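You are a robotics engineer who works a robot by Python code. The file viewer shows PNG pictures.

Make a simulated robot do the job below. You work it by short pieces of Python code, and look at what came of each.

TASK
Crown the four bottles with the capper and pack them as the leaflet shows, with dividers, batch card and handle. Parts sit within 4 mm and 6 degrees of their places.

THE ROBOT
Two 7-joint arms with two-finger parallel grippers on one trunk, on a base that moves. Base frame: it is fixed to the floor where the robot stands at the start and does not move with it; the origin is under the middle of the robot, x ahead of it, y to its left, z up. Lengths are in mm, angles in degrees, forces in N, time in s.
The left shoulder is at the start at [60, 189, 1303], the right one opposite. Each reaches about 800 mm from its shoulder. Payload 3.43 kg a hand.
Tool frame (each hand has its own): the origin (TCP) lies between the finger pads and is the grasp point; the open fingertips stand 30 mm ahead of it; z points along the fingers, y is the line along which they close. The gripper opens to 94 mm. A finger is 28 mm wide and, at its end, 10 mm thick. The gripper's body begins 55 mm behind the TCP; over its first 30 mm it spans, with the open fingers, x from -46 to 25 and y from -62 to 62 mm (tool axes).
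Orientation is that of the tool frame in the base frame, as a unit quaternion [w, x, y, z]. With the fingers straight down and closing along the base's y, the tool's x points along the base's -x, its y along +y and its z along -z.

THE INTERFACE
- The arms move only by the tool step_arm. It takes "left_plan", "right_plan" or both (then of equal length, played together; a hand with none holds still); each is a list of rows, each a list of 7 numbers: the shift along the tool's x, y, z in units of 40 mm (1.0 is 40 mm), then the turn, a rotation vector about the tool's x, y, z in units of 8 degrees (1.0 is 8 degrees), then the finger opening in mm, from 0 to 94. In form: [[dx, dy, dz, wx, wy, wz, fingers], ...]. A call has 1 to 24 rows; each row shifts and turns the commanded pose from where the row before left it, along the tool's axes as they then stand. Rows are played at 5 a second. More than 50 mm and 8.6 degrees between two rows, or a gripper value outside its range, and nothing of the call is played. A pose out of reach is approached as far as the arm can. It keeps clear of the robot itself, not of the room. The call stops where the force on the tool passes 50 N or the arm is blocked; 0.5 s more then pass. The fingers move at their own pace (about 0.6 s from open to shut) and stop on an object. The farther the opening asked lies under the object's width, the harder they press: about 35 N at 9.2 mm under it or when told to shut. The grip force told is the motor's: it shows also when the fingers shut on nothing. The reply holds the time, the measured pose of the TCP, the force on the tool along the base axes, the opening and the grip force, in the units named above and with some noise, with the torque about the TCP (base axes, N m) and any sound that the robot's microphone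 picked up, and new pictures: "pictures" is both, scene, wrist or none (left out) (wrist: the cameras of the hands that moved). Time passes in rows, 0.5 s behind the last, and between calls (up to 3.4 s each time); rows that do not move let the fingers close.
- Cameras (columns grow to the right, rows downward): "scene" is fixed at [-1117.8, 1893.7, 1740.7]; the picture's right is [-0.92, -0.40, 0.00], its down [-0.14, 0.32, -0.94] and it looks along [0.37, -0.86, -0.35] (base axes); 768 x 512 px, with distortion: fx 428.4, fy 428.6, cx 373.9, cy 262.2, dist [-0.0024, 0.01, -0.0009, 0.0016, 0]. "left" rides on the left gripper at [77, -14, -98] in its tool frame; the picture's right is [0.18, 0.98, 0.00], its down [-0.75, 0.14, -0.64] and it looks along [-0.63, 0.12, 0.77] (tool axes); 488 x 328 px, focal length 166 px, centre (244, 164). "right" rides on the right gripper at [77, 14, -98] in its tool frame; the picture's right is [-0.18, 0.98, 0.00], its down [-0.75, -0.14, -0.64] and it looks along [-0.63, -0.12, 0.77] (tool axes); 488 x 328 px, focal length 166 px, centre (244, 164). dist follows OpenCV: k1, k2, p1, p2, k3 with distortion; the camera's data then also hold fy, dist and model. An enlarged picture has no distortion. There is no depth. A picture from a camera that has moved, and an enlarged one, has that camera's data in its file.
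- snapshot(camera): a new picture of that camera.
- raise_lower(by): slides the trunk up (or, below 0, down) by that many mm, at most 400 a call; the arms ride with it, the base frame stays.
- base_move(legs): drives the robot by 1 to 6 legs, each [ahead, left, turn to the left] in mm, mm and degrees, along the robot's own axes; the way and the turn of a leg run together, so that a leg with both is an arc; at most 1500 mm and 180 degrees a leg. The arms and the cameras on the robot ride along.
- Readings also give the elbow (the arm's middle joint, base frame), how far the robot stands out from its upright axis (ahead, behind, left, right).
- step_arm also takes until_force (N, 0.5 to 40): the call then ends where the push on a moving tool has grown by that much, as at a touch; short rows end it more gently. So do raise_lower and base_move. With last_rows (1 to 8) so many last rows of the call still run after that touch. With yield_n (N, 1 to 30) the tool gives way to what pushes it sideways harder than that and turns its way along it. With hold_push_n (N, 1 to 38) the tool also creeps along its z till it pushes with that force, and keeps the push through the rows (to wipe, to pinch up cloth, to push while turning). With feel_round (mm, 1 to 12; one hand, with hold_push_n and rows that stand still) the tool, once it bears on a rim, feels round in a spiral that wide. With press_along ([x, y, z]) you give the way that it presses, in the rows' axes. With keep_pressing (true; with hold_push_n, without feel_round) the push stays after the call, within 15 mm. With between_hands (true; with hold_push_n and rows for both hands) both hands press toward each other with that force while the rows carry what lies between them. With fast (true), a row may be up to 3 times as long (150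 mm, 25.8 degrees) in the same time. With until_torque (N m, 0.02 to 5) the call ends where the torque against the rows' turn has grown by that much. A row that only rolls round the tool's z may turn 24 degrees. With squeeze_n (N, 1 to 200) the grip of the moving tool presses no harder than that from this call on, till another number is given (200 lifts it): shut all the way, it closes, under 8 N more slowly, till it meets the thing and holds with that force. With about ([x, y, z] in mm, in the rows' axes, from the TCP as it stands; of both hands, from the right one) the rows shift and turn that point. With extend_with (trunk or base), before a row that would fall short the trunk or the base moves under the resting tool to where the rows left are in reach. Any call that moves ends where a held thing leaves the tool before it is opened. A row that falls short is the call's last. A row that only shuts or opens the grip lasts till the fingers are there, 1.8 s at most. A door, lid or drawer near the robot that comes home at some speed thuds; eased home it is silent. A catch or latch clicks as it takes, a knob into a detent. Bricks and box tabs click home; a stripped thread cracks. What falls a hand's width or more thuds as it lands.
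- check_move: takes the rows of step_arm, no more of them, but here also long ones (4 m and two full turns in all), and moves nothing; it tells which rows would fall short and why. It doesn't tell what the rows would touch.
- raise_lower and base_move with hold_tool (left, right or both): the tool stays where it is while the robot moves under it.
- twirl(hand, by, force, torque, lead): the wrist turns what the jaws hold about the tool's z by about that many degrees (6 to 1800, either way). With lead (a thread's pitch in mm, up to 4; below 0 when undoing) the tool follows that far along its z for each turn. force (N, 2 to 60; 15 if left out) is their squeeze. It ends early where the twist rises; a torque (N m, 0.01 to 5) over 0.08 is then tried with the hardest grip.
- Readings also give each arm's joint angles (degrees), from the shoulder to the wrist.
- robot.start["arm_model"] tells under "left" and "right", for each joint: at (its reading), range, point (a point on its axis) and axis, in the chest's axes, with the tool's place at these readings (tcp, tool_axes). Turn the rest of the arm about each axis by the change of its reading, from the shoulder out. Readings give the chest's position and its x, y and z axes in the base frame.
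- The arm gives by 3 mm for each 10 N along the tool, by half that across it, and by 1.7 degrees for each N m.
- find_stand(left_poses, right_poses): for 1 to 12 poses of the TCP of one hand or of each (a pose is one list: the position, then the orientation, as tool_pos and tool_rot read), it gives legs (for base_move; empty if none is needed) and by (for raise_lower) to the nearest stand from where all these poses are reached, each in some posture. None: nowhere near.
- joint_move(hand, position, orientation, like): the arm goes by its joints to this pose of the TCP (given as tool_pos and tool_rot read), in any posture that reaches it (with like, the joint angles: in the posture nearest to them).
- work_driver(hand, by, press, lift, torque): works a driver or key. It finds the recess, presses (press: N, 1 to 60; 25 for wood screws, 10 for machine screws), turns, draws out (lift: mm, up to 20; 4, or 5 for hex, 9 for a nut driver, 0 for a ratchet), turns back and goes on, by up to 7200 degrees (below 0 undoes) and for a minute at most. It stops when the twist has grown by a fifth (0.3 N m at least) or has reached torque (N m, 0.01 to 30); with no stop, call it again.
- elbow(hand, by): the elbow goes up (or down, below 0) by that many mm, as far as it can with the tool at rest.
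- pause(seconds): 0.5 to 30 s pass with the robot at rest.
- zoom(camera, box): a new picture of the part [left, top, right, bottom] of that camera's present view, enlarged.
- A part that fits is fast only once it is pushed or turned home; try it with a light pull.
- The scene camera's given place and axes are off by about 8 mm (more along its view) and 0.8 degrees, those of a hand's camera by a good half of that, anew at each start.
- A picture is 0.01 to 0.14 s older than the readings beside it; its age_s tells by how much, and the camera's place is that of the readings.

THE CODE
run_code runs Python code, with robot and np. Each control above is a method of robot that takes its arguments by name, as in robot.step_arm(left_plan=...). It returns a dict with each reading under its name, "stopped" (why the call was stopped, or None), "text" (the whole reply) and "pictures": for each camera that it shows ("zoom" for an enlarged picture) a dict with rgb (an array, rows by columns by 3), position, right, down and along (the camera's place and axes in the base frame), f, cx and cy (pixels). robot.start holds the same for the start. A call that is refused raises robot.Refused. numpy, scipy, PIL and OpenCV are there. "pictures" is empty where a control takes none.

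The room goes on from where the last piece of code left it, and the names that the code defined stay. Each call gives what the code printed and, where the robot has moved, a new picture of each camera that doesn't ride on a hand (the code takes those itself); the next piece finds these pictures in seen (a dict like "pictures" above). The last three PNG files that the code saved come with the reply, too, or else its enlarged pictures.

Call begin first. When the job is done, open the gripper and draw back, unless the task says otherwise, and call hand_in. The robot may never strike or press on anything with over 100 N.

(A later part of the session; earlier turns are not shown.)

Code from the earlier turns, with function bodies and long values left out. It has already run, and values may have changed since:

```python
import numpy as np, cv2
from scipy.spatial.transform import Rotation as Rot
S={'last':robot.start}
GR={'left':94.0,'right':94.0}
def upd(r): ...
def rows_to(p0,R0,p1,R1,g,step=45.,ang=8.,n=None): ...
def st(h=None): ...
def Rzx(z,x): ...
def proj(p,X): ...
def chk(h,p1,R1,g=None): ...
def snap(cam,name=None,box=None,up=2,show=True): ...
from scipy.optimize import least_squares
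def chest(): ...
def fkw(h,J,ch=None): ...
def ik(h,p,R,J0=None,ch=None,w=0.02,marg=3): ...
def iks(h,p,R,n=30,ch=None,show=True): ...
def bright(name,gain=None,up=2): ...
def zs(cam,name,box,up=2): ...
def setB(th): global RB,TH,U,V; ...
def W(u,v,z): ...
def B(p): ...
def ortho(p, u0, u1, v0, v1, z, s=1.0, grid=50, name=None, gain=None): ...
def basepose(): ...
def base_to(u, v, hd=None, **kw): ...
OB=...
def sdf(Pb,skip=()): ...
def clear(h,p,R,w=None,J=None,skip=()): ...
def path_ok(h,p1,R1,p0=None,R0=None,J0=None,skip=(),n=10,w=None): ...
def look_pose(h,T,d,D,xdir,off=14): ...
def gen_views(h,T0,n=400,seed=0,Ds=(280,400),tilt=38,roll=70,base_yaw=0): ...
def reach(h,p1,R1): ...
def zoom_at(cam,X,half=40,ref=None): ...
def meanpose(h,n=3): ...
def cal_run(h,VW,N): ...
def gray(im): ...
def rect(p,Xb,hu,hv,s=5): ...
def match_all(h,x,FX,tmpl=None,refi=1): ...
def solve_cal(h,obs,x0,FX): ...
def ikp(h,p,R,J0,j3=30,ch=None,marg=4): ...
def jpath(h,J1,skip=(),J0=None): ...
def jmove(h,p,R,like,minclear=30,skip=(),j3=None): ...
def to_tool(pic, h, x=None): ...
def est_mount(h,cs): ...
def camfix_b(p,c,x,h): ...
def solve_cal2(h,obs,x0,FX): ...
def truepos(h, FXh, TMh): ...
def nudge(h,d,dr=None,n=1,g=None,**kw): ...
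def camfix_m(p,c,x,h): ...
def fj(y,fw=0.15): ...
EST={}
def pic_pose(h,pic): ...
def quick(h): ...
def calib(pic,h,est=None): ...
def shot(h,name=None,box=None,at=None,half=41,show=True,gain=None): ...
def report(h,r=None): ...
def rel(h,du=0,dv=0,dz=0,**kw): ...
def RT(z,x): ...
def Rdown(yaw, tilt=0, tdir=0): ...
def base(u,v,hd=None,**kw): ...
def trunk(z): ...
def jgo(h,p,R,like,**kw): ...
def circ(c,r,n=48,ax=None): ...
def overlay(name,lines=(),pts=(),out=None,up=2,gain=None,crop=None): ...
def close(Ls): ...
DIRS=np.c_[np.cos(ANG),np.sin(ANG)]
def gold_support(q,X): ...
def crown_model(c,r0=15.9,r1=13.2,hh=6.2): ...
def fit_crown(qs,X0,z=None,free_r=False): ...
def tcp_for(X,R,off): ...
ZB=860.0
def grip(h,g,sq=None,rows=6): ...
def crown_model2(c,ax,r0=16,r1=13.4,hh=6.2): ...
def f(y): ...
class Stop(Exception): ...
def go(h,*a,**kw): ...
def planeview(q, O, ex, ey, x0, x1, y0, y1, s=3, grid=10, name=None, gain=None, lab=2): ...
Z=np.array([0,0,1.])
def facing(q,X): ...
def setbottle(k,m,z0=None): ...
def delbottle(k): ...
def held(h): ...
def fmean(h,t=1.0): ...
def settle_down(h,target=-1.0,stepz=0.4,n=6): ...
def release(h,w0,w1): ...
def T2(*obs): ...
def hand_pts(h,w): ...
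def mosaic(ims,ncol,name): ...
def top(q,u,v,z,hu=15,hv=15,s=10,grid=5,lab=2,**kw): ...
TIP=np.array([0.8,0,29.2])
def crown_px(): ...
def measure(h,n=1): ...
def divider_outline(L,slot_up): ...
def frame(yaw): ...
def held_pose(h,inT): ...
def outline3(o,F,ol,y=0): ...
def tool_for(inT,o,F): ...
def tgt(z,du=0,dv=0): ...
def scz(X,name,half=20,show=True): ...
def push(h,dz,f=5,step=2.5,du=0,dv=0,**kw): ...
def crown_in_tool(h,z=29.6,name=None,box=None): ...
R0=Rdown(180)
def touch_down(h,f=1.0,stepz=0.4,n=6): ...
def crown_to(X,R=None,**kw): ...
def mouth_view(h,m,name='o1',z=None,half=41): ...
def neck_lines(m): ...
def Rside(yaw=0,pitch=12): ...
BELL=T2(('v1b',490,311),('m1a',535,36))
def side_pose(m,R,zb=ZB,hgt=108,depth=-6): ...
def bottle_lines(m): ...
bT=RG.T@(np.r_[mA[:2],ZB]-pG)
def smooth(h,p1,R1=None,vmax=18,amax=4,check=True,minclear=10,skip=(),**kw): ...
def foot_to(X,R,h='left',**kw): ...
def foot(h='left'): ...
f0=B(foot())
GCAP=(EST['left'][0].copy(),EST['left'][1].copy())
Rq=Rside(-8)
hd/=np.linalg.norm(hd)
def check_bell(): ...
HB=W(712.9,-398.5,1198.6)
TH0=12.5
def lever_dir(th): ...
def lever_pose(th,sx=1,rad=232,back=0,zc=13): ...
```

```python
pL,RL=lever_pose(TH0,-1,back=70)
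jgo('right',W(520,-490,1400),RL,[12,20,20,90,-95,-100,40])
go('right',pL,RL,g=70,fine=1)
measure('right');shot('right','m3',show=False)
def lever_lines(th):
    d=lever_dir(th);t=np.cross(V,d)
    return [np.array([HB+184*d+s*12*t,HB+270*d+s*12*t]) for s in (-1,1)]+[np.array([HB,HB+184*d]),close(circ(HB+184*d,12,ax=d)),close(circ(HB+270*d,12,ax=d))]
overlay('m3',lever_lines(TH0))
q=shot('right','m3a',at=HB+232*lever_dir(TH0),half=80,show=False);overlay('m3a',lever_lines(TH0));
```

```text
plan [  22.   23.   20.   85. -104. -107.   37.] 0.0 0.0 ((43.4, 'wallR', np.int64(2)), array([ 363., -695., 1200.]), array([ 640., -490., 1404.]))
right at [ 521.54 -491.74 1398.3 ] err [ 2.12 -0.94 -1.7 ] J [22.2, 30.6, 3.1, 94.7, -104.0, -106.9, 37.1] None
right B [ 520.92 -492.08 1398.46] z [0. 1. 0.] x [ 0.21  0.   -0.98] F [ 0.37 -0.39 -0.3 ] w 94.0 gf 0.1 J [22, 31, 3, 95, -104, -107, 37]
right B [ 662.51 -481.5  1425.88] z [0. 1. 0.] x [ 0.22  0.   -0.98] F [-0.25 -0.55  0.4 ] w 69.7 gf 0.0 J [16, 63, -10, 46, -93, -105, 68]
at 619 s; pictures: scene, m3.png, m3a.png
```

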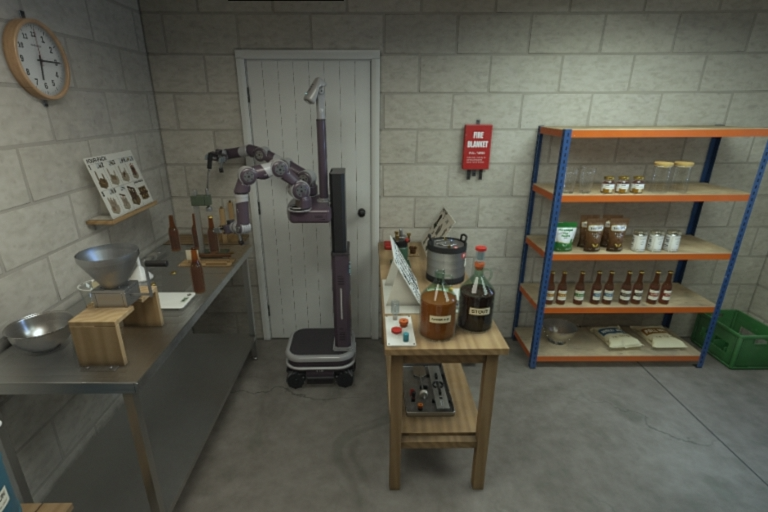

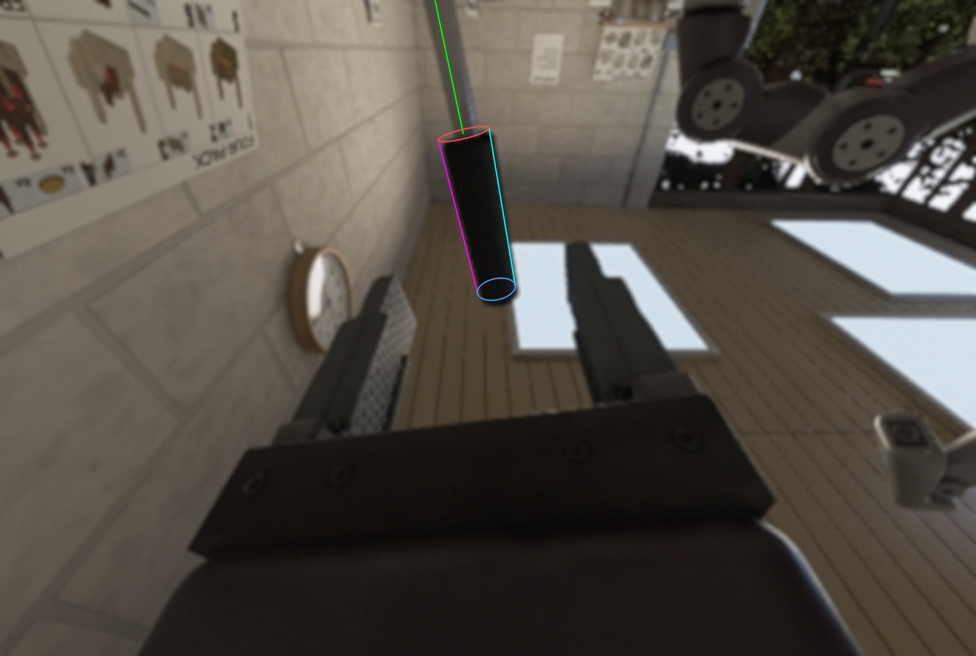

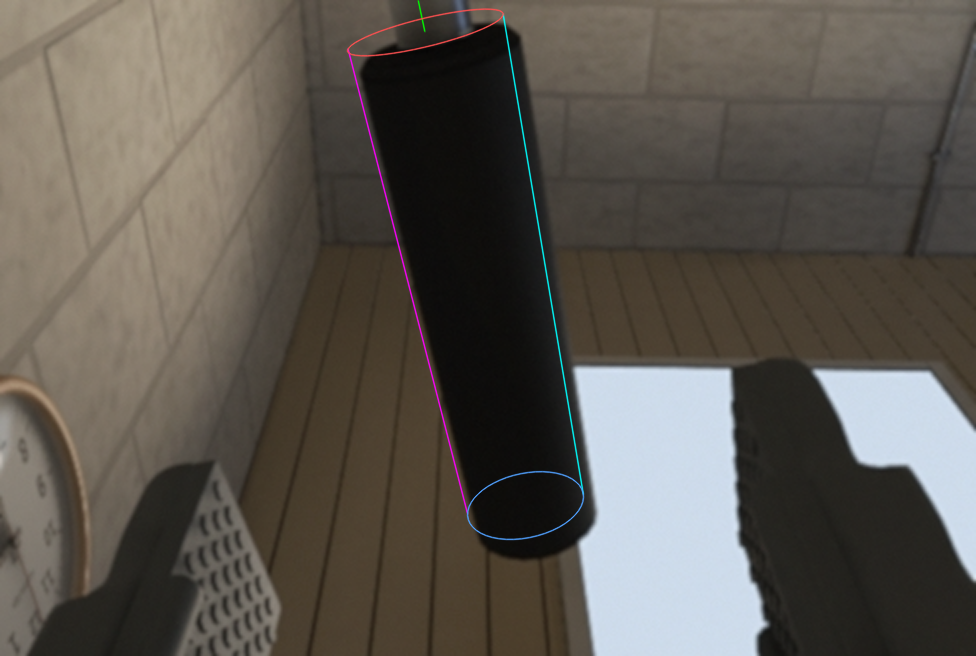

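```python
FC=frame(-0.7);UC,VC=FC[:,0],FC[:,1];TH0=12.9
def lever_dir(th): a=np.radians(th);return -np.sin(a)*UC+np.cos(a)*Z
def lever_pose(th,sx=-1,rad=240,back=0,zc=-3):
    R=Rzx(VC,sx*lever_dir(th));return HB+rad*lever_dir(th)-R@np.array([0.8,0,zc+back]),R
def lever_angle():
    p,R=EST['right'];d=p+R@[0.8,0,-3]-HB;return np.degrees(np.arctan2(-d@UC,d[2])),np.hypot(d@UC,d[2]),d@VC
def swing(th1,f=None,dth=3.0,th0=None):
    p0,R0=EST['right'];th0=lever_angle()[0] if th0 is None else th0;n=int(max(1,np.ceil(abs(th1-th0)/dth)));rows=[]
    for th in np.linspace(th0,th1,n+1)[1:]:
        p1,R1=lever_pose(th);rows+=rows_to(p0,R0,p1,R1,GR['right'],n=1);p0,R0=p1,R1
    assert len(rows)<=24
    t=robot.check_move(right_plan=rows)['text']
    if not t.startswith('every row'): raise RuntimeError(t)
    kw={} if f is None else dict(until_force=f)
    r=upd(robot.step_arm(right_plan=rows,**kw));heard=[l for l in r['text'].split('\n') if 'heard' in l]
    r2=upd(robot.pause(seconds=0.6));heard+=[l for l in r2['text'].split('\n') if 'heard' in l];quick('right');a=lever_angle();F=np.array(r2['right_mean force']);d=lever_dir(a[0]);t=np.cross(d,VC)
    print('angle %.1f r %.1f dv %.1f | F tang %.1f rad %.1f side %.1f | w %.1f'%(*a,F@t,F@d,F@VC,r2['right_gripper_width']),(r['stopped'] or '')[:70],heard,np.round(r2['right_joint angles']))
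    return r
go('right',*lever_pose(TH0,back=40),g=56,check=False,step=15)
go('right',*lever_pose(TH0),check=False,step=12,until_force=4)
go('right',*lever_pose(TH0),fine=1)
grip('right',30,200,5)
swing(30,10);swing(60,12)
q=scz(W(650,-364,1200),'e1',40)
measure('left');q=shot('left','v1b',at=W(693,-364,1115),half=41,show=False);planeview(q,BELL,facing(q,BELL),Z,-30,30,-70,20,8,5,'o1');
```

```text
right B [ 660.29 -435.91 1432.17] z [ 0.01  1.   -0.  ] x [ 0.23 -0.   -0.97] F [0.34 0.5  0.  ] w 56.2 gf 0.1 J [11, 57, -8, 54, -92, -100, 63]
right B [ 659.05 -394.46 1435.38] z [ 0.01  1.   -0.  ] x [ 0.23 -0.   -0.97] F [-0.49 -0.11  0.7 ] w 56.2 gf 0.1 J [7, 54, -7, 58, -92, -96, 62]
right B [ 659.18 -394.84 1433.32] z [0.01 1.   0.  ] x [ 0.22 -0.   -0.97] F [-0.95  0.33  0.2 ] w 56.2 gf 0.0 J [7, 54, -6, 58, -92, -96, 61]
right w 30.5 gf 2.1 F [1.15 0.62 0.02] None
angle 30.0 r 238.8 dv -1.1 | F tang -1.8 rad -0.3 side 0.4 | w 30.5  [] [  8.  38.   3.  82. -94. -96.  27.]
angle 59.9 r 240.4 dv -0.6 | F tang -1.9 rad -1.0 side 0.8 | w 30.6  [] [ 10.  27.  18. 102. -97. -95. -27.]
at 636 s; pictures: scene, e1.png, o1.png
```

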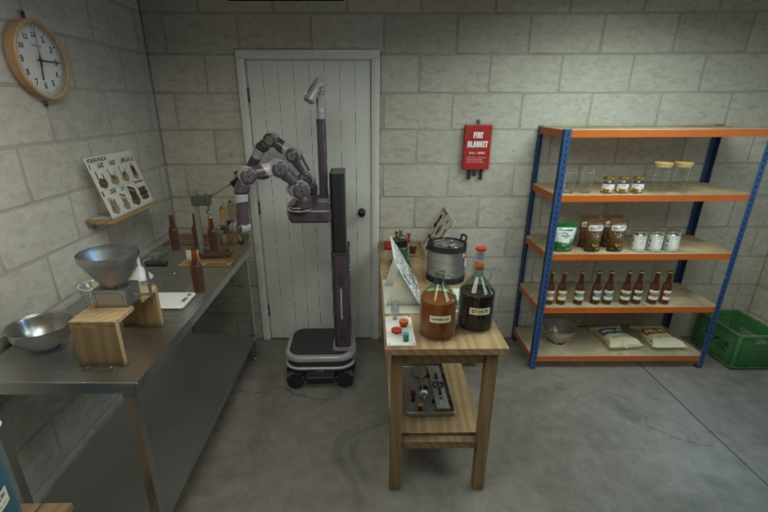

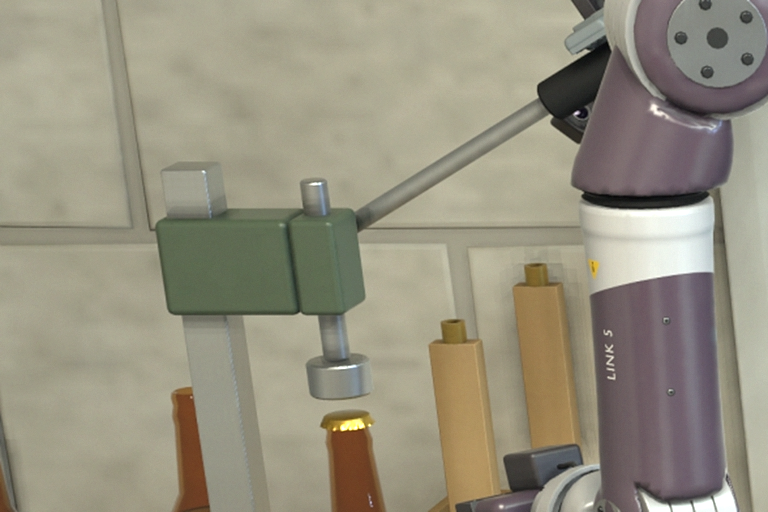

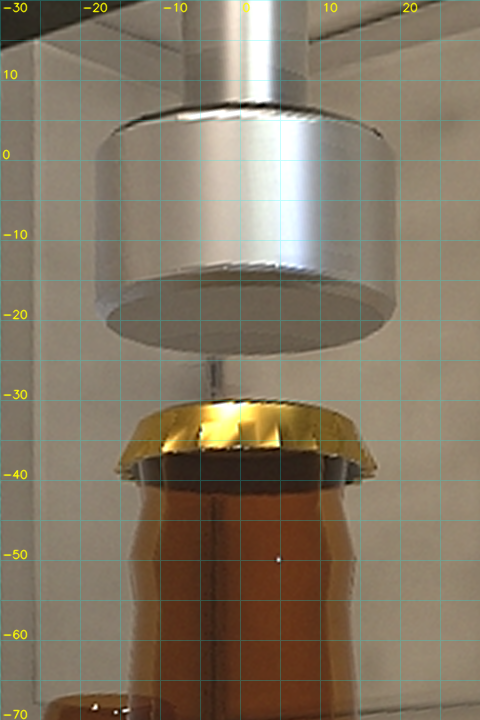

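```python
swing(86,10)
swing(100,6,1.5)
def bell_pic():
    q=shot('left','v1b',at=W(693,-364,1105),half=30,show=False);return planeview(q,BELL,facing(q,BELL),Z,-30,30,-70,-10,7,5)
ims=[bell_pic()]
swing(lever_angle()[0]+8,12,1.0);ims.append(bell_pic())
mosaic(ims,2,'o1')
```

```text
angle 85.9 r 241.5 dv 0.9 | F tang -2.8 rad -1.4 side 0.8 | w 30.6  [] [ 10.  36.  29. 100. -99. -92. -72.]
angle 93.1 r 240.7 dv -0.4 | F tang -5.3 rad 1.7 side 1.0 | w 30.6 stopped in row 7 (right hand): the force on the tool changed by as muc [] [ 10.  40.  31.  96. -99. -92. -82.]
angle 94.5 r 240.3 dv -0.2 | F tang -12.1 rad 2.1 side -0.4 | w 31.5 stopped in row 4 (right hand): the force on the tool changed by as muc [] [ 10.  41.  32.  95. -99. -92. -84.]
at 646 s; pictures: scene, o1.png
```

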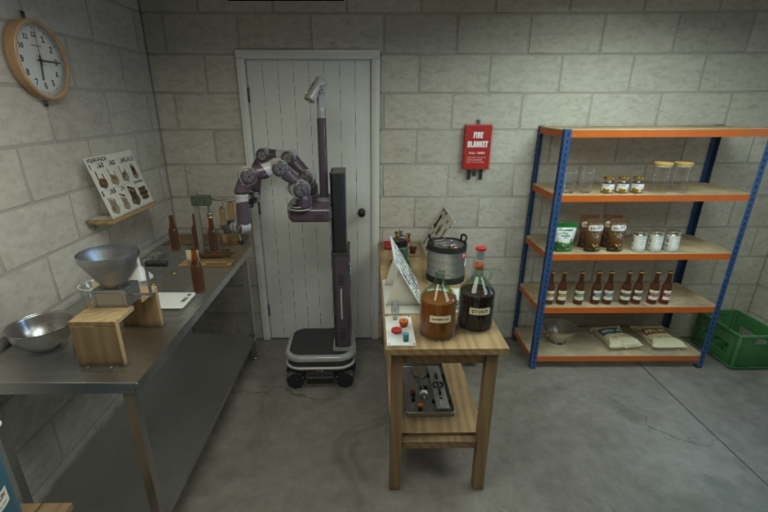

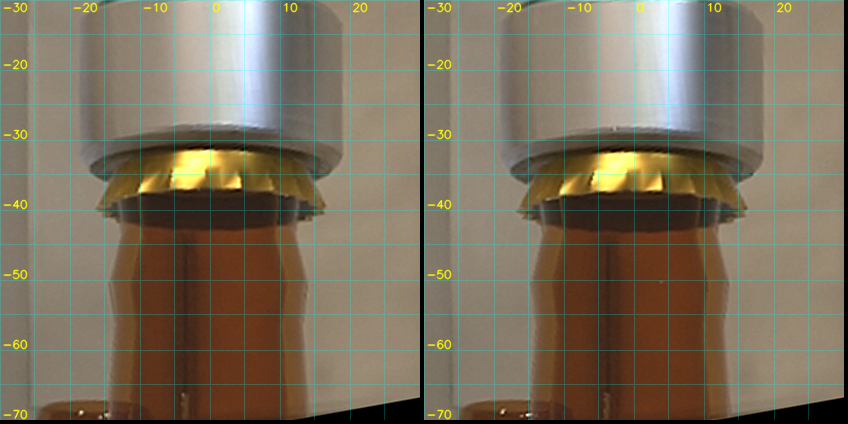

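```python
def press_step(dth):
    p0,R0=EST['right'];Rr=Rot.from_rotvec(-VC*np.radians(dth)).as_matrix()
    p1=HB+Rr@(p0-HB);R1=Rr@R0
    r=upd(robot.step_arm(right_plan=rows_to(p0,R0,p1,R1,GR['right'],n=2)+[[0,0,0,0,0,0,GR['right']]]*3));quick('right');a=lever_angle()
    F=np.array(r['right_mean force']);d=lever_dir(a[0]);t=np.cross(d,VC);heard=[l for l in r['text'].split('\n') if 'heard' in l]
    print('angle %.1f r %.1f dv %.1f | F tang %.1f rad %.1f side %.1f | w %.1f'%(*a,F@t,F@d,F@VC,r['right_gripper_width']),r['stopped'],heard)
    return -F@t,heard,r['stopped']
ims=[]
for i in range(8):
    f,heard,stp=press_step(0.5);ims.append(bell_pic())
    if heard or stp or f>32: break
mosaic(ims,3,'o1')
```

```text
angle 94.8 r 239.3 dv -1.1 | F tang -14.5 rad -0.5 side -0.6 | w 31.9 None []
angle 94.9 r 239.1 dv -0.3 | F tang -17.1 rad -1.2 side -0.5 | w 32.5 None []
angle 95.2 r 238.6 dv -0.3 | F tang -21.1 rad 2.9 side -2.1 | w 32.9 None []
angle 95.4 r 239.5 dv -0.8 | F tang -24.0 rad 0.3 side -2.9 | w 33.3 None []
angle 95.7 r 239.7 dv -0.4 | F tang -27.0 rad 0.7 side -0.5 | w 33.7 None []
angle 96.0 r 239.8 dv -0.1 | F tang -29.9 rad 0.6 side -0.7 | w 34.2 None []
Traceback (most recent call last):
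  File "code112", line 11, in <module>
    f,heard,stp=press_step(0.5);ims.append(bell_pic())
                ~~~~~~~~~~^^^^^
  File "code112", line 6, in press_step
    F=np.array(r['right_mean force']);d=lever_dir(a[0]);t=np.cross(d,VC);heard=[l for l in r['text'].split('\n') if 'heard' in l]
               ~^^^^^^^^^^^^^^^^^^^^
KeyError: 'right_mean force'
at 654 s; hardest force stop 66 N; pictures: scene, 1392_zoom.png, 1395_zoom.png, 1398_zoom.png
```

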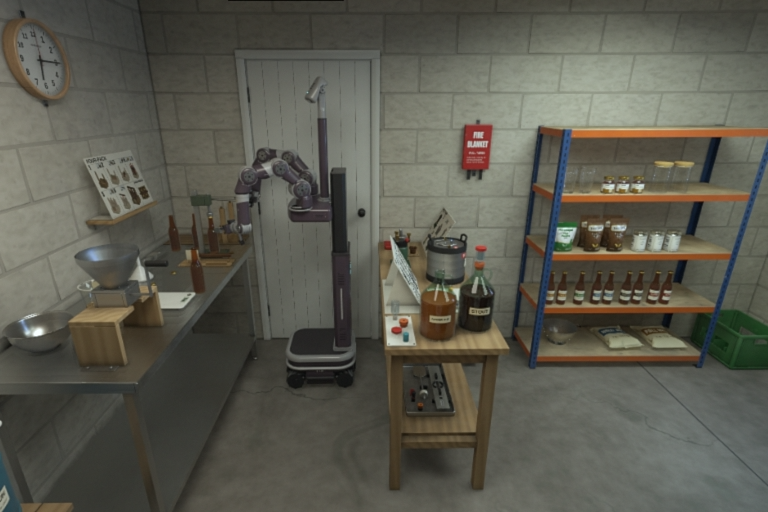

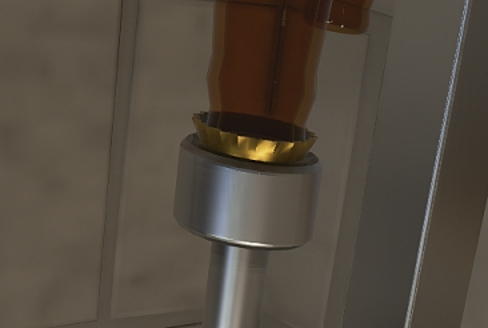

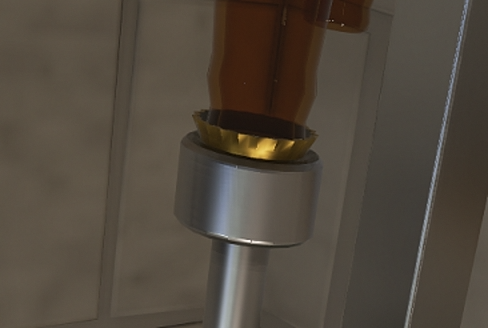

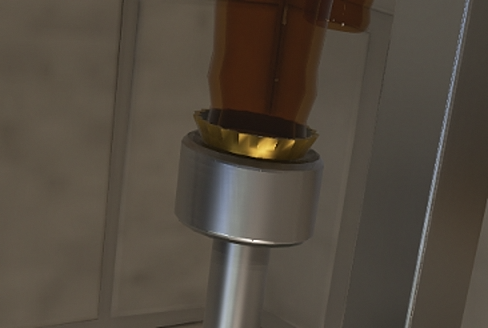

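```python
print(S['last']['text'])
print(lever_angle())
r=upd(robot.pause(seconds=0.6));print(r['right_mean force'],r['right_gripper_width'],[l for l in r['text'].split('\n') if 'heard' in l])
ims.append(bell_pic());mosaic(ims,3,'o1')
q=scz(W(650,-364,1050),'e1',45)
```

```text
time: 653.6
left_tool_pos: [561.8, 69.9, 1081.4]
left_tool_rot: [0.618, 0.137, 0.766, -0.113]
left_force: [-0.4, 0.3, 0.5]
left_torque: [-0.02, 0.01, 0.0]
left_gripper_width: 93.9
left_grasp_force: 0.0
left_joint angles: [23.9, 42.4, 45.3, 90.0, -69.9, -76.9, 2.5]
left_elbow: [350.4, 108.9, 1394.4]
right_tool_pos: [594.5, -160.0, 1186.6]
right_tool_rot: [0.706, -0.673, -0.198, 0.094]
right_force: [-5.9, -1.8, 31.8]
right_torque: [-0.21, 0.32, -0.01]
right_gripper_width: 35.1
right_grasp_force: 16.6
right_joint angles: [10.3, 41.1, 31.6, 94.2, -99.0, -93.0, -85.8]
right_elbow: [588.7, -373.1, 1437.5]
right joints allow a turn about the tool's z of: [260.0, -90.0]
trunk travel left (down, up): [-877.0, 113.0]
robot x, y, heading: [199.2, -290.2, 24.9]
stands out: [548.0, 251.0, 372.0, 293.0]
chest position: [194.5, -292.7, 1303.8]
chest axes: [[0.9068, 0.4217, 0.0015], [-0.4217, 0.9068, -0.0008], [-0.0017, 0.0001, 1.0]]
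heard: snap
stops so far: 2, the hardest at 66 N
stopped in row 2 (right hand): the force on the tool passed its limit at 66 N (the readings are from after the stop); the commanded pose is now the measured one
(np.float64(93.02574581732372), np.float64(238.73007622719953), np.float64(-0.5292263250187403))
[-5.41, -1.79, 32.15] 34.9 []
at 654 s; pictures: scene, o1.png, e1.png
```

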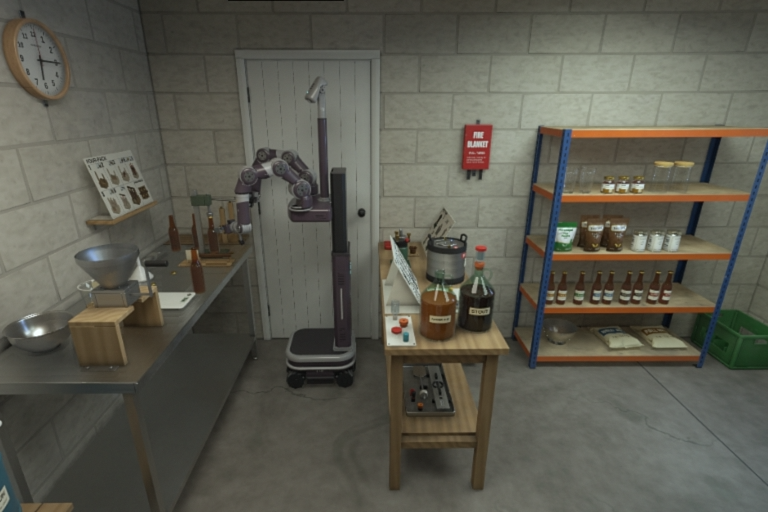

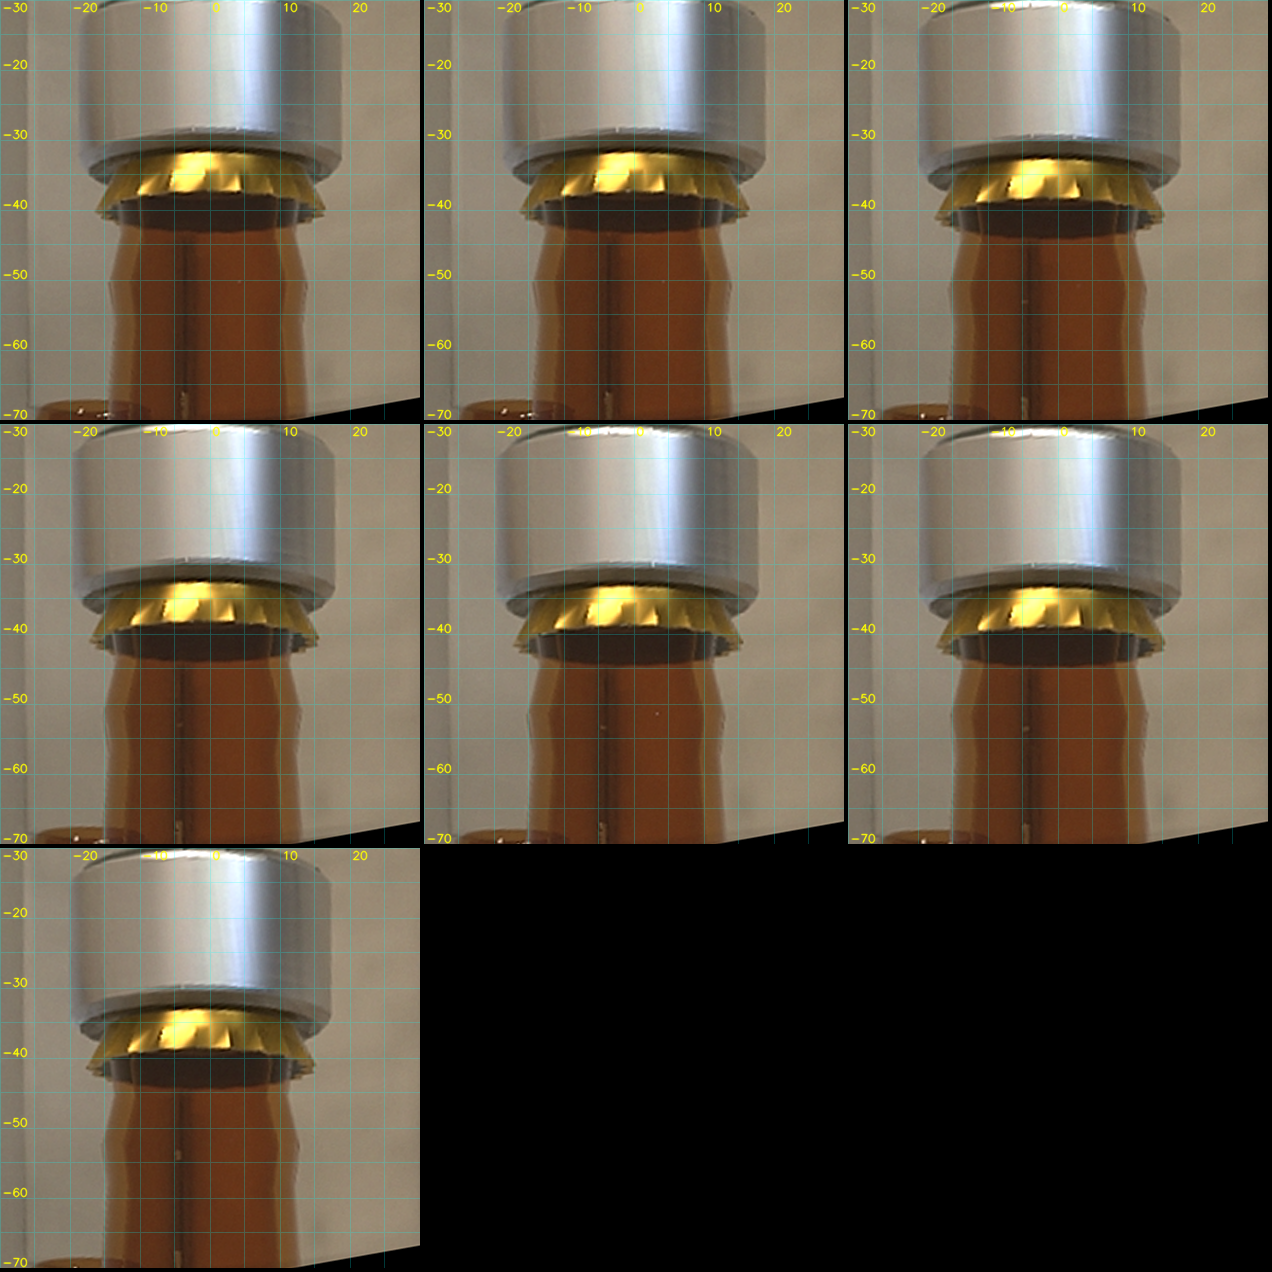

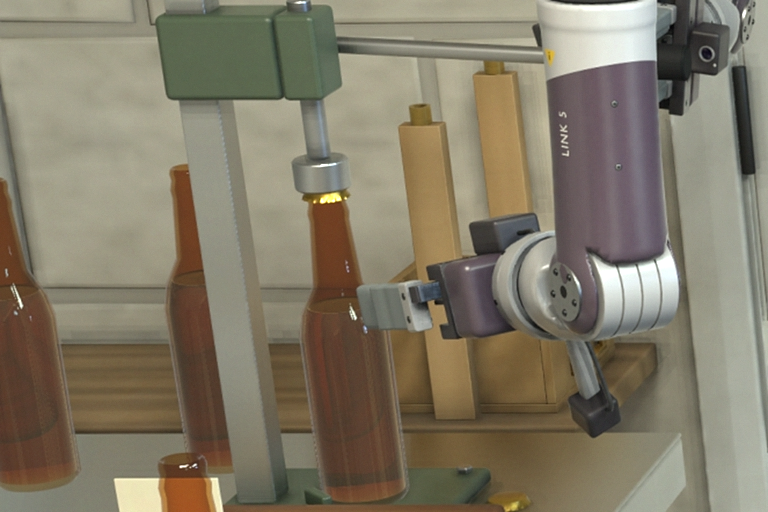

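```python
swing(85,None,1.5);swing(45);swing(16);swing(TH0+0.3,4,1.0)
grip('right',62,200,4)
go('right',*lever_pose(TH0,back=70),check=False,step=15)
ims=[bell_pic()];measure('left');q=shot('left','v1b',at=W(693,-364,1115),half=41,show=False);ims.append(planeview(q,BELL,facing(q,BELL),Z,-30,30,-70,20,8,5))
mosaic(ims,2,'o1')
```

```text
angle 86.8 r 236.6 dv 0.5 | F tang -3.2 rad 2.4 side 0.8 | w 31.2  [] [ 10.  37.  29.  98. -99. -92. -70.]
angle 44.9 r 238.5 dv -0.6 | F tang -1.9 rad 0.9 side 0.7 | w 30.6  [] [  9.  30.  12.  93. -96. -95.  -0.]
angle 15.7 r 241.3 dv -0.7 | F tang -0.7 rad 0.5 side 0.9 | w 30.7  [] [  7.  50.  -2.  62. -92. -96.  55.]
angle 13.0 r 238.5 dv -0.9 | F tang -1.0 rad 1.7 side -2.3 | w 30.7  [] [  7.  54.  -4.  57. -92. -96.  60.]
right w 61.8 gf 0.0 F [ 0.   -0.4   0.48] None
right B [ 657.17 -462.81 1434.23] z [ 0.01  1.   -0.  ] x [ 0.23 -0.   -0.97] F [-0.02  0.45 -0.6 ] w 61.8 gf 0.1 J [14, 57, -5, 51, -93, -103, 63]
at 669 s; pictures: scene, o1.png
```

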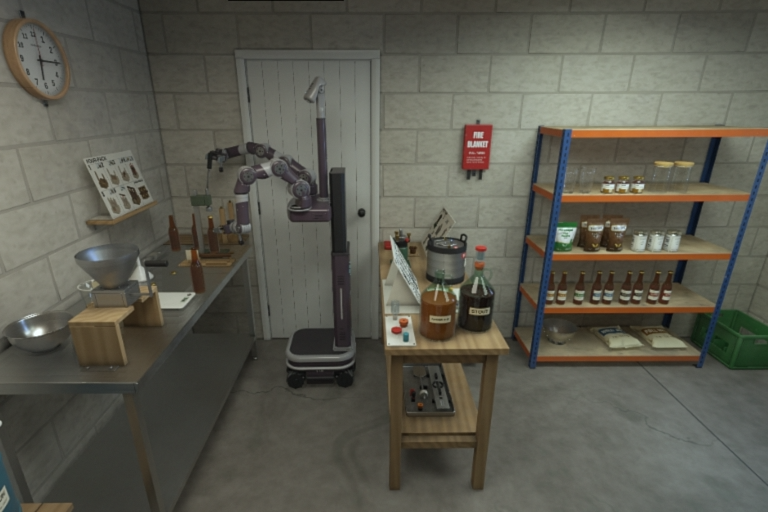

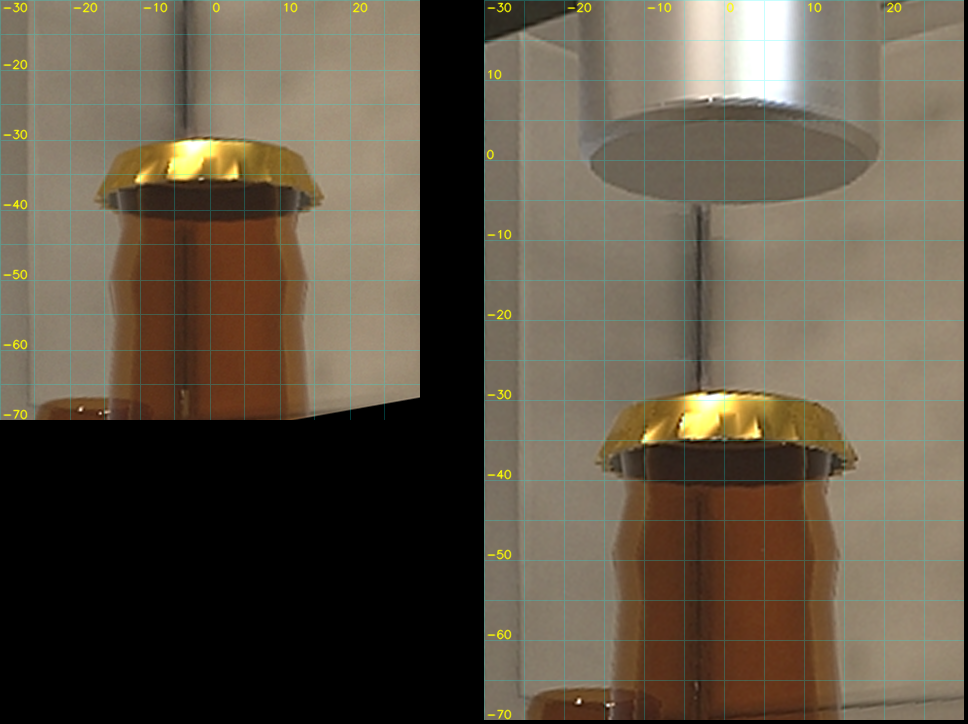

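```python
def hdir(R): d=R[:,2].copy();d[2]=0;return d/np.linalg.norm(d)
def side_grab(m,R,zb=ZB,key=None):
    global bT
    gp=side_pose(m,R,zb);hd=hdir(R)
    if key: delbottle(key)
    go('left',gp-hd*30,R,g=94,step=20,minclear=0)
    go('left',gp,R,step=10,until_force=3,check=False)
    go('left',gp,R,fine=1)
    grip('left',70,15,4);grip('left',0,15,6);r=grip('left',0,40,4)
    assert 61<r['left_gripper_width']<67
    pG,RG=measure('left');bT=RG.T@(np.r_[m[:2],zb]-pG);bT[1]=0
def side_put(X,R,key=None,zb=ZB):
    foot_to(np.r_[X[:2],zb+7],R,minclear=0)
    push('left',-12,3,1.5);settle_down('left',-1.5,0.5)
    m=foot();m[2]=zb+228.3;print('stands at',B(m))
    release('left',64,94)
    go('left',EST['left'][0]-hdir(R)*105+[0,0,4],R,step=15,minclear=0)
    if key: setbottle(key,m)
    return m
ZP=872.
def unload():
    Rq=Rside(-8);m=W(692.0,-364.0,ZP+228)
    go('left',W(490,-230,1030),Rside(-15))
    go('left',side_pose(m,Rq,ZP)-hdir(Rq)*130,Rq)
    side_grab(m,Rq,ZP,'bCap')
    rel('left',du=-3,dz=7,n=4);print(fmean('left'))
    foot_to(W(595,-364.5,884),Rq,minclear=0)
    foot_to(W(588,-364,942),Rq,minclear=0)
unload()
foot_to(W(585,-140,942),Rside(0))
foot_to(W(585,90,930),Rside(8))
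mA=side_put(W(585,92,0),Rside(8),'bA')
```

```text
left B [ 490.42 -231.94 1031.81] z [ 0.95 -0.25 -0.2 ] x [-0.2   0.05 -0.98] F [0.72 1.32 0.1 ] w 93.9 gf 0.1 J [-7, 45, 62, 96, -8, -101, -3]
left B [ 570.99 -348.26  979.24] z [ 0.97 -0.14 -0.22] x [-0.21  0.03 -0.98] F [ 0.58  0.06 -0.1 ] w 93.9 gf 0.1 J [-32, 62, 47, 74, 24, -80, 1]
left B [ 668.1  -356.51  980.45] z [ 0.97 -0.13 -0.21] x [-0.21  0.03 -0.98] F [0.03 0.31 1.1 ] w 93.9 gf 0.2 J [-26, 70, 36, 60, 20, -65, -5]
left B [ 698.02 -365.7   977.84] z [ 0.97 -0.14 -0.2 ] x [-0.2   0.03 -0.98] F [-0.26 -0.32  0.  ] w 93.9 gf 0.0 J [-25, 76, 31, 53, 19, -60, -6]
left B [ 697.98 -364.84  979.54] z [ 0.97 -0.14 -0.21] x [-0.21  0.03 -0.98] F [-0.26 -1.53  0.3 ] w 93.9 gf 0.1 J [-25, 76, 31, 54, 19, -59, -6]
left w 70.0 gf 0.1 F [ 0.09  0.13 -0.1 ] None
left w 64.5 gf 14.9 F [ 0.48 -0.56  0.59] None
left w 64.3 gf 34.0 F [ 0.22 -0.    0.93] None
left B [ 695.14 -364.69  986.62] z [ 0.97 -0.13 -0.21] x [-0.2   0.03 -0.98] F [ 0.22  0.23 -4.6 ] w 64.3 gf 34.3 J [-26, 73, 32, 56, 20, -60, -6]
[-0.09 -0.03 -5.21]
left B [ 599.37 -364.08  992.1 ] z [ 0.97 -0.14 -0.21] x [-0.21  0.02 -0.98] F [ 0.51 -0.56 -5.  ] w 64.3 gf 33.9 J [-32, 61, 45, 71, 24, -75, -1]
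left B [ 594.46 -364.17 1048.83] z [ 0.97 -0.14 -0.21] x [-0.21  0.03 -0.98] F [-0.12 -0.27 -5.3 ] w 64.3 gf 34.2 J [-33, 49, 47, 81, 24, -74, -2]
left B [ 588.96 -139.59 1050.99] z [ 0.98  0.   -0.21] x [-0.21 -0.   -0.98] F [ 0.13  0.05 -5.4 ] w 64.3 gf 34.6 J [4, 43, 54, 88, -4, -83, 0]
left B [ 592.54   88.67 1036.37] z [ 0.97  0.14 -0.21] x [-0.2  -0.02 -0.98] F [ 0.39  0.37 -5.1 ] w 64.3 gf 34.0 J [38, 53, 45, 74, -31, -71, 4]
left B [592.68  93.92 974.35] z [ 0.97  0.14 -0.21] x [-0.21 -0.03 -0.98] F [-0.24  0.44 -4.6 ] w 64.3 gf 34.4 J [39, 67, 42, 63, -32, -72, 4]
moved [-0.92 -1.09 -7.02] now [591.76  92.83 967.33] F [-0.38 -0.07 -2.98] T [-0.    0.02  0.  ] | stopped in row 8 (left hand): the force on the tool changed  []
bears [-0.22  0.27  2.15]
stands at [ 585.5    91.66 1088.3 ]
released w 93.8 [-0.67 -0.02  0.1 ] None []
left B [487.34  79.93 970.3 ] z [ 0.97  0.14 -0.21] x [-0.21 -0.03 -0.98] F [ 0.31 -0.03 -0.3 ] w 93.8 gf 0.0 J [50, 61, 53, 73, -42, -83, -5]
at 711 s; pictures: scene
```

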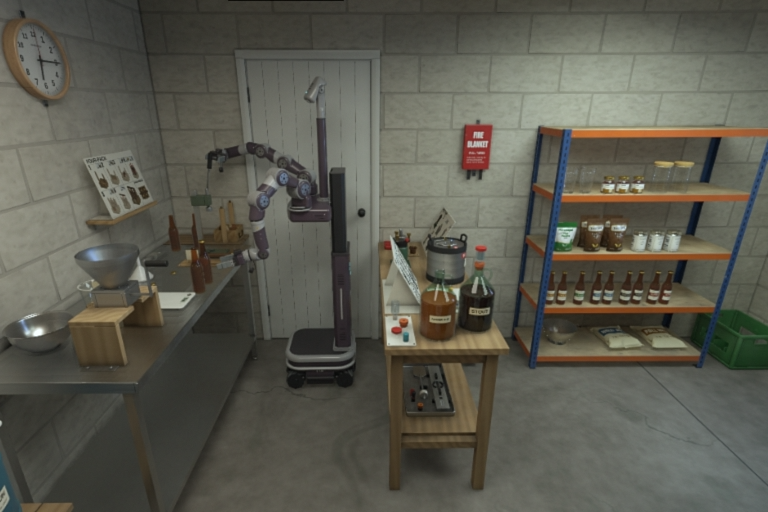

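```python
def right_park():
    go('right',W(520,-490,1400),lever_pose(TH0)[1])
    jgo('right',W(450,-560,1210),Rdown(180,8,0),[10,5,10,130,0,30,-10])
right_park()
go('left',W(470,0,1060),Rside(8))
jgo('left',W(500,20,1160),Rdown(180,5,0),[25,20,20,100,0,35,-25])
r=base(140,-230)
go('left',tcp_for(mA+W(10,0,45),R0,TIP),R0,g=50,minclear=0)
def crown_on_bottle(h,m,name='c1'):
    measure(h);q=shot(h,name,at=m,show=False);a=cv2.GaussianBlur(q['rgb'].astype(np.float32),(0,0),0.8)
    # gold: green well above blue, and green near red
    g=(a[...,1]-a[...,2])/(a[...,0]+12);c=proj(q,m);rpx=16*q['f']/np.linalg.norm(m-q['position'])
    yy,xx=np.mgrid[:a.shape[0],:a.shape[1]];d=np.hypot(xx-c[0],yy-c[1])
    mk=((g>0.38)&(d<1.8*rpx)).astype(np.uint8);mk=cv2.morphologyEx(mk,cv2.MORPH_OPEN,np.ones((3,3)))
    n,lab,stt,cen=cv2.connectedComponentsWithStats(mk);k=1+np.argmax(stt[1:,4]);P=np.argwhere(lab==k)[:,::-1]+0.5;sup=(P@DIRS.T).max(0)+0.4
    z=m[2]-4.5
    s_=least_squares(lambda y:((proj(q,crown_model(np.array([y[0],y[1],z]),15.7))@DIRS.T).max(0)-sup)*16/rpx,m[:2],loss='soft_l1',f_scale=0.2)
    cc=np.r_[s_.x,z];print('crown at',B(cc),'med res',np.median(abs(s_.fun)).round(2));overlay(name,[close(circ(cc,16)),close(circ(cc+[0,0,6.2],13.4))]);return np.r_[s_.x,m[2]]
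mA=crown_on_bottle('left',mA)
```

```text
right B [ 520.79 -490.24 1398.36] z [0.01 1.   0.  ] x [ 0.22 -0.   -0.98] F [-0.06  0.58 -0.9 ] w 61.8 gf 0.0 J [22, 28, 10, 92, -104, -106, 35]
plan [  5.   8.  10. 123.   1.  31.  -5.] 0.0 0.0 ((44.1, 'lever2', np.int64(18)), array([ 450., -606., 1210.]), array([ 668., -485., 1398.]))
right at [ 449.8  -559.31 1210.2 ] err [-0.47  0.55  0.2 ] J [5.2, 8.0, 10.7, 122.4, 1.5, 30.8, -6.1] None
right B [ 450.13 -559.17 1209.66] z [ 0.14 -0.   -0.99] x [-0.99 -0.   -0.14] F [ 0.5  -0.34 -0.5 ] w 61.8 gf 0.1 J [5, 8, 11, 122, 2, 31, -6]
left B [ 471.18    0.28 1060.4 ] z [ 0.97  0.13 -0.21] x [-0.2  -0.03 -0.98] F [-0.16 -0.59 -0.9 ] w 93.8 gf 0.1 J [40, 37, 62, 97, -31, -92, -9]
plan [ 26.  24.  20.  94.   4.  38. -29.] 0.0 0.0 ((27.8, 'bA', np.int64(0)), array([ 472.,    1., 1036.]), array([ 520.,   79., 1160.]))
NOT MOVED
Traceback (most recent call last):
  File "code116", line 7, in <module>
    jgo('left',W(500,20,1160),Rdown(180,5,0),[25,20,20,100,0,35,-25])
    ~~~^^^^^^^^^^^^^^^^^^^^^^^^^^^^^^^^^^^^^^^^^^^^^^^^^^^^^^^^^^^^^^
  File "code41", line 8, in jgo
    if r is None: raise RuntimeError('jgo refused')
                  ^^^^^^^^^^^^^^^^^^^^^^^^^^^^^^^^^
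RuntimeError: jgo refused
at 718 s; pictures: scene
```

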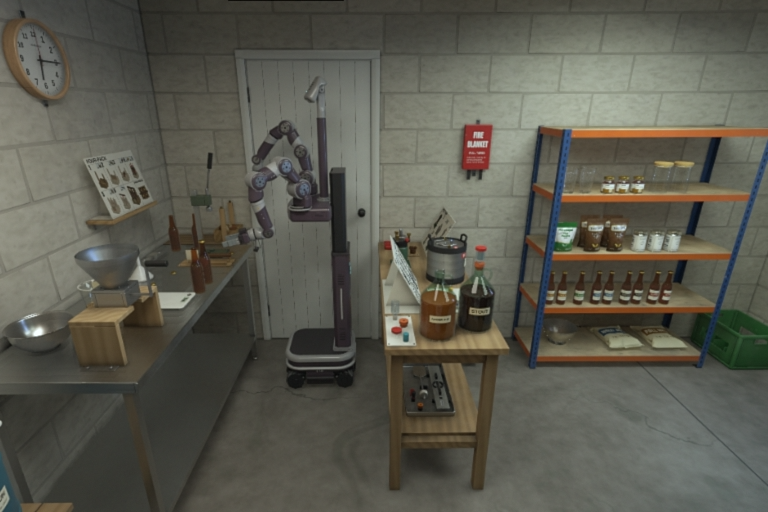

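```python
def left_down():
    go('left',W(480,-170,1090),Rside(0))
    jgo('left',W(470,-165,1180),Rdown(180,5,0),[0,10,25,110,0,35,0])
left_down()
r=base(140,-230)
go('left',W(570,60,1180),R0,g=50)
go('left',tcp_for(mA+W(10,0,35),R0,TIP),R0,minclear=0)
def crown_on_bottle(h,m,name='c1'):
    measure(h);q=shot(h,name,at=m,show=False);a=cv2.GaussianBlur(q['rgb'].astype(np.float32),(0,0),0.8)
    g=(a[...,1]-a[...,2])/(a[...,0]+12);c=proj(q,m);rpx=16*q['f']/np.linalg.norm(m-q['position'])
    yy,xx=np.mgrid[:a.shape[0],:a.shape[1]];d=np.hypot(xx-c[0],yy-c[1])
    mk=((g>0.36)&(d<1.8*rpx)).astype(np.uint8);mk=cv2.morphologyEx(mk,cv2.MORPH_OPEN,np.ones((3,3)))
    n,lab,stt,cen=cv2.connectedComponentsWithStats(mk);k=1+np.argmax(stt[1:,4]);P=np.argwhere(lab==k)[:,::-1]+0.5;sup=(P@DIRS.T).max(0)+0.4
    z=m[2]-4.5
    s_=least_squares(lambda y:((proj(q,crown_model(np.array([y[0],y[1],z]),15.7))@DIRS.T).max(0)-sup)*16/rpx,m[:2],loss='soft_l1',f_scale=0.2)
    cc=np.r_[s_.x,z];print('crown at',B(cc),'med res',np.median(abs(s_.fun)).round(2));overlay(name,[close(circ(cc,16)),close(circ(cc+[0,0,6.2],13.4))]);return np.r_[s_.x,m[2]]
mA=crown_on_bottle('left',mA)
```

```text
left B [ 481.23 -170.94 1086.91] z [ 0.98 -0.   -0.21] x [-0.21 -0.   -0.98] F [-0.51 -0.87 -0.2 ] w 93.8 gf 0.2 J [-5, 30, 66, 106, 4, -100, 2]
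plan [ -1.   9.  25. 108.  -0.  33.   1.] 0.0 0.0 ((131.3, 'handle', np.int64(2)), array([ 470., -174., 1067.]), array([ 535., -165., 1180.]))
left at [ 469.39 -165.3  1180.4 ] err [-0.43 -0.53  0.4 ] J [-1.5, 9.4, 23.0, 109.7, -0.1, 32.8, 1.3] None
left B [ 469.15 -165.54 1180.15] z [ 0.09  0.   -1.  ] x [-1.   -0.   -0.09] F [-1.28 -0.4   0.2 ] w 93.8 gf 0.1 J [-2, 9, 23, 110, 0, 33, 1]
base [ 133.11 -226.47    0.  ] 24.9 None
left B [ 567.57   63.58 1179.16] z [-0. -0. -1.] x [-1. -0.  0.] F [ 0.27 -0.12 -0.3 ] w 50.3 gf 0.1 J [15, 19, 19, 98, 0, 43, -16]
left B [ 599.28   90.38 1153.15] z [-0.  0. -1.] x [-1.  0.  0.] F [-1.01 -0.53 -0.4 ] w 50.3 gf 0.1 J [18, 28, 18, 90, 0, 44, -18]
crown at [ 583.81   92.69 1083.8 ] med res 0.17
at 728 s; pictures: scene, c1.png
```

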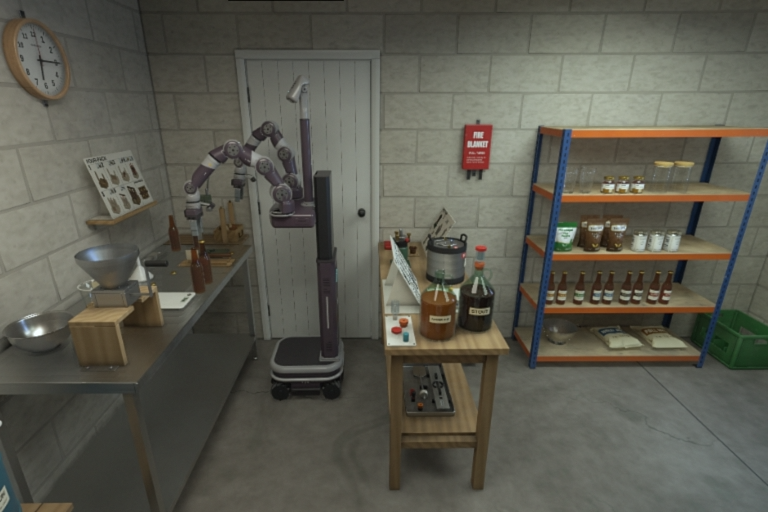

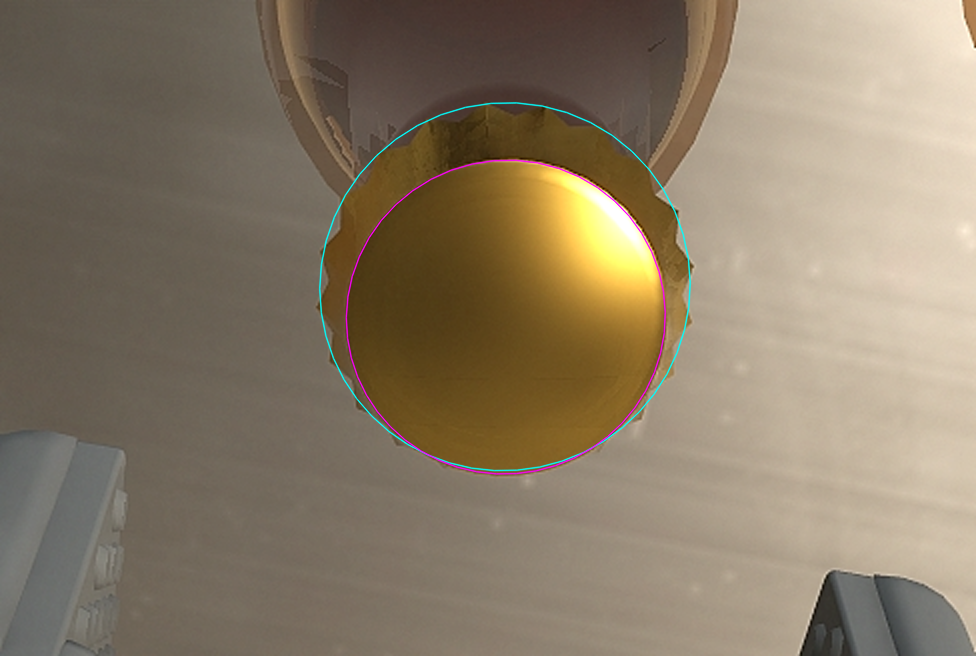

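```python
def pull_test(h,m,R):
    go(h,tcp_for(m+[0,0,-7],R,TIP),R,step=10,check=False,until_force=3)
    go(h,tcp_for(m+[0,0,-7],R,TIP),R,fine=1)
    grip(h,38,12,4);grip(h,0,12,8)
    rel(h,dz=3.5,n=3);f=fmean(h,1);print('PULL',f,S['last'][h+'_gripper_width'])
    push(h,-6,3,1);settle_down(h,-1.5,0.4)
    release(h,34,50);rel(h,dz=45,n=4,check=False);return f
pull_test('left',mA,R0);setbottle('bA',mA)
```

```text
left B [ 584.42   91.85 1109.85] z [ 0.  0. -1.] x [-1.  0. -0.] F [0.56 0.51 1.5 ] w 50.3 gf 0.1 J [18, 30, 22, 92, 0, 36, -19]
left B [ 584.61   92.69 1110.5 ] z [ 0.  0. -1.] x [-1.  0.  0.] F [ 0.78 -0.69  0.2 ] w 50.3 gf 0.0 J [18, 29, 22, 92, 0, 36, -19]
left w 38.3 gf 0.0 F [-0.03  0.13 -0.08] None
left w 33.7 gf 9.8 F [ 0.11 -0.53 -0.18] None
left B [ 584.61   92.69 1114.  ] z [ 0.  0. -1.] x [-1.  0.  0.] F [-0.27  0.12 -4.6 ] w 33.7 gf 9.6 J [18, 29, 22, 92, 0, 37, -19]
PULL [-0.1  -0.08 -5.41] 33.7
moved [ 1.59 -0.55 -3.2 ] now [ 586.2    92.14 1110.8 ] F [-0.18  0.37  0.31] T [ 0.01  0.02 -0.02] | stopped in row 6 (left hand): the force on the tool changed  []
bears [-0.59  0.29  0.05]
released w 50.1 [-0.75 -0.43  0.4 ] None []
left B [ 585.42   92.55 1156.94] z [-0.  0. -1.] x [-1.  0.  0.] F [ 0.07 -0.8   0.7 ] w 50.1 gf 0.1 J [18, 25, 19, 92, 0, 43, -19]
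at 744 s; pictures: scene
```

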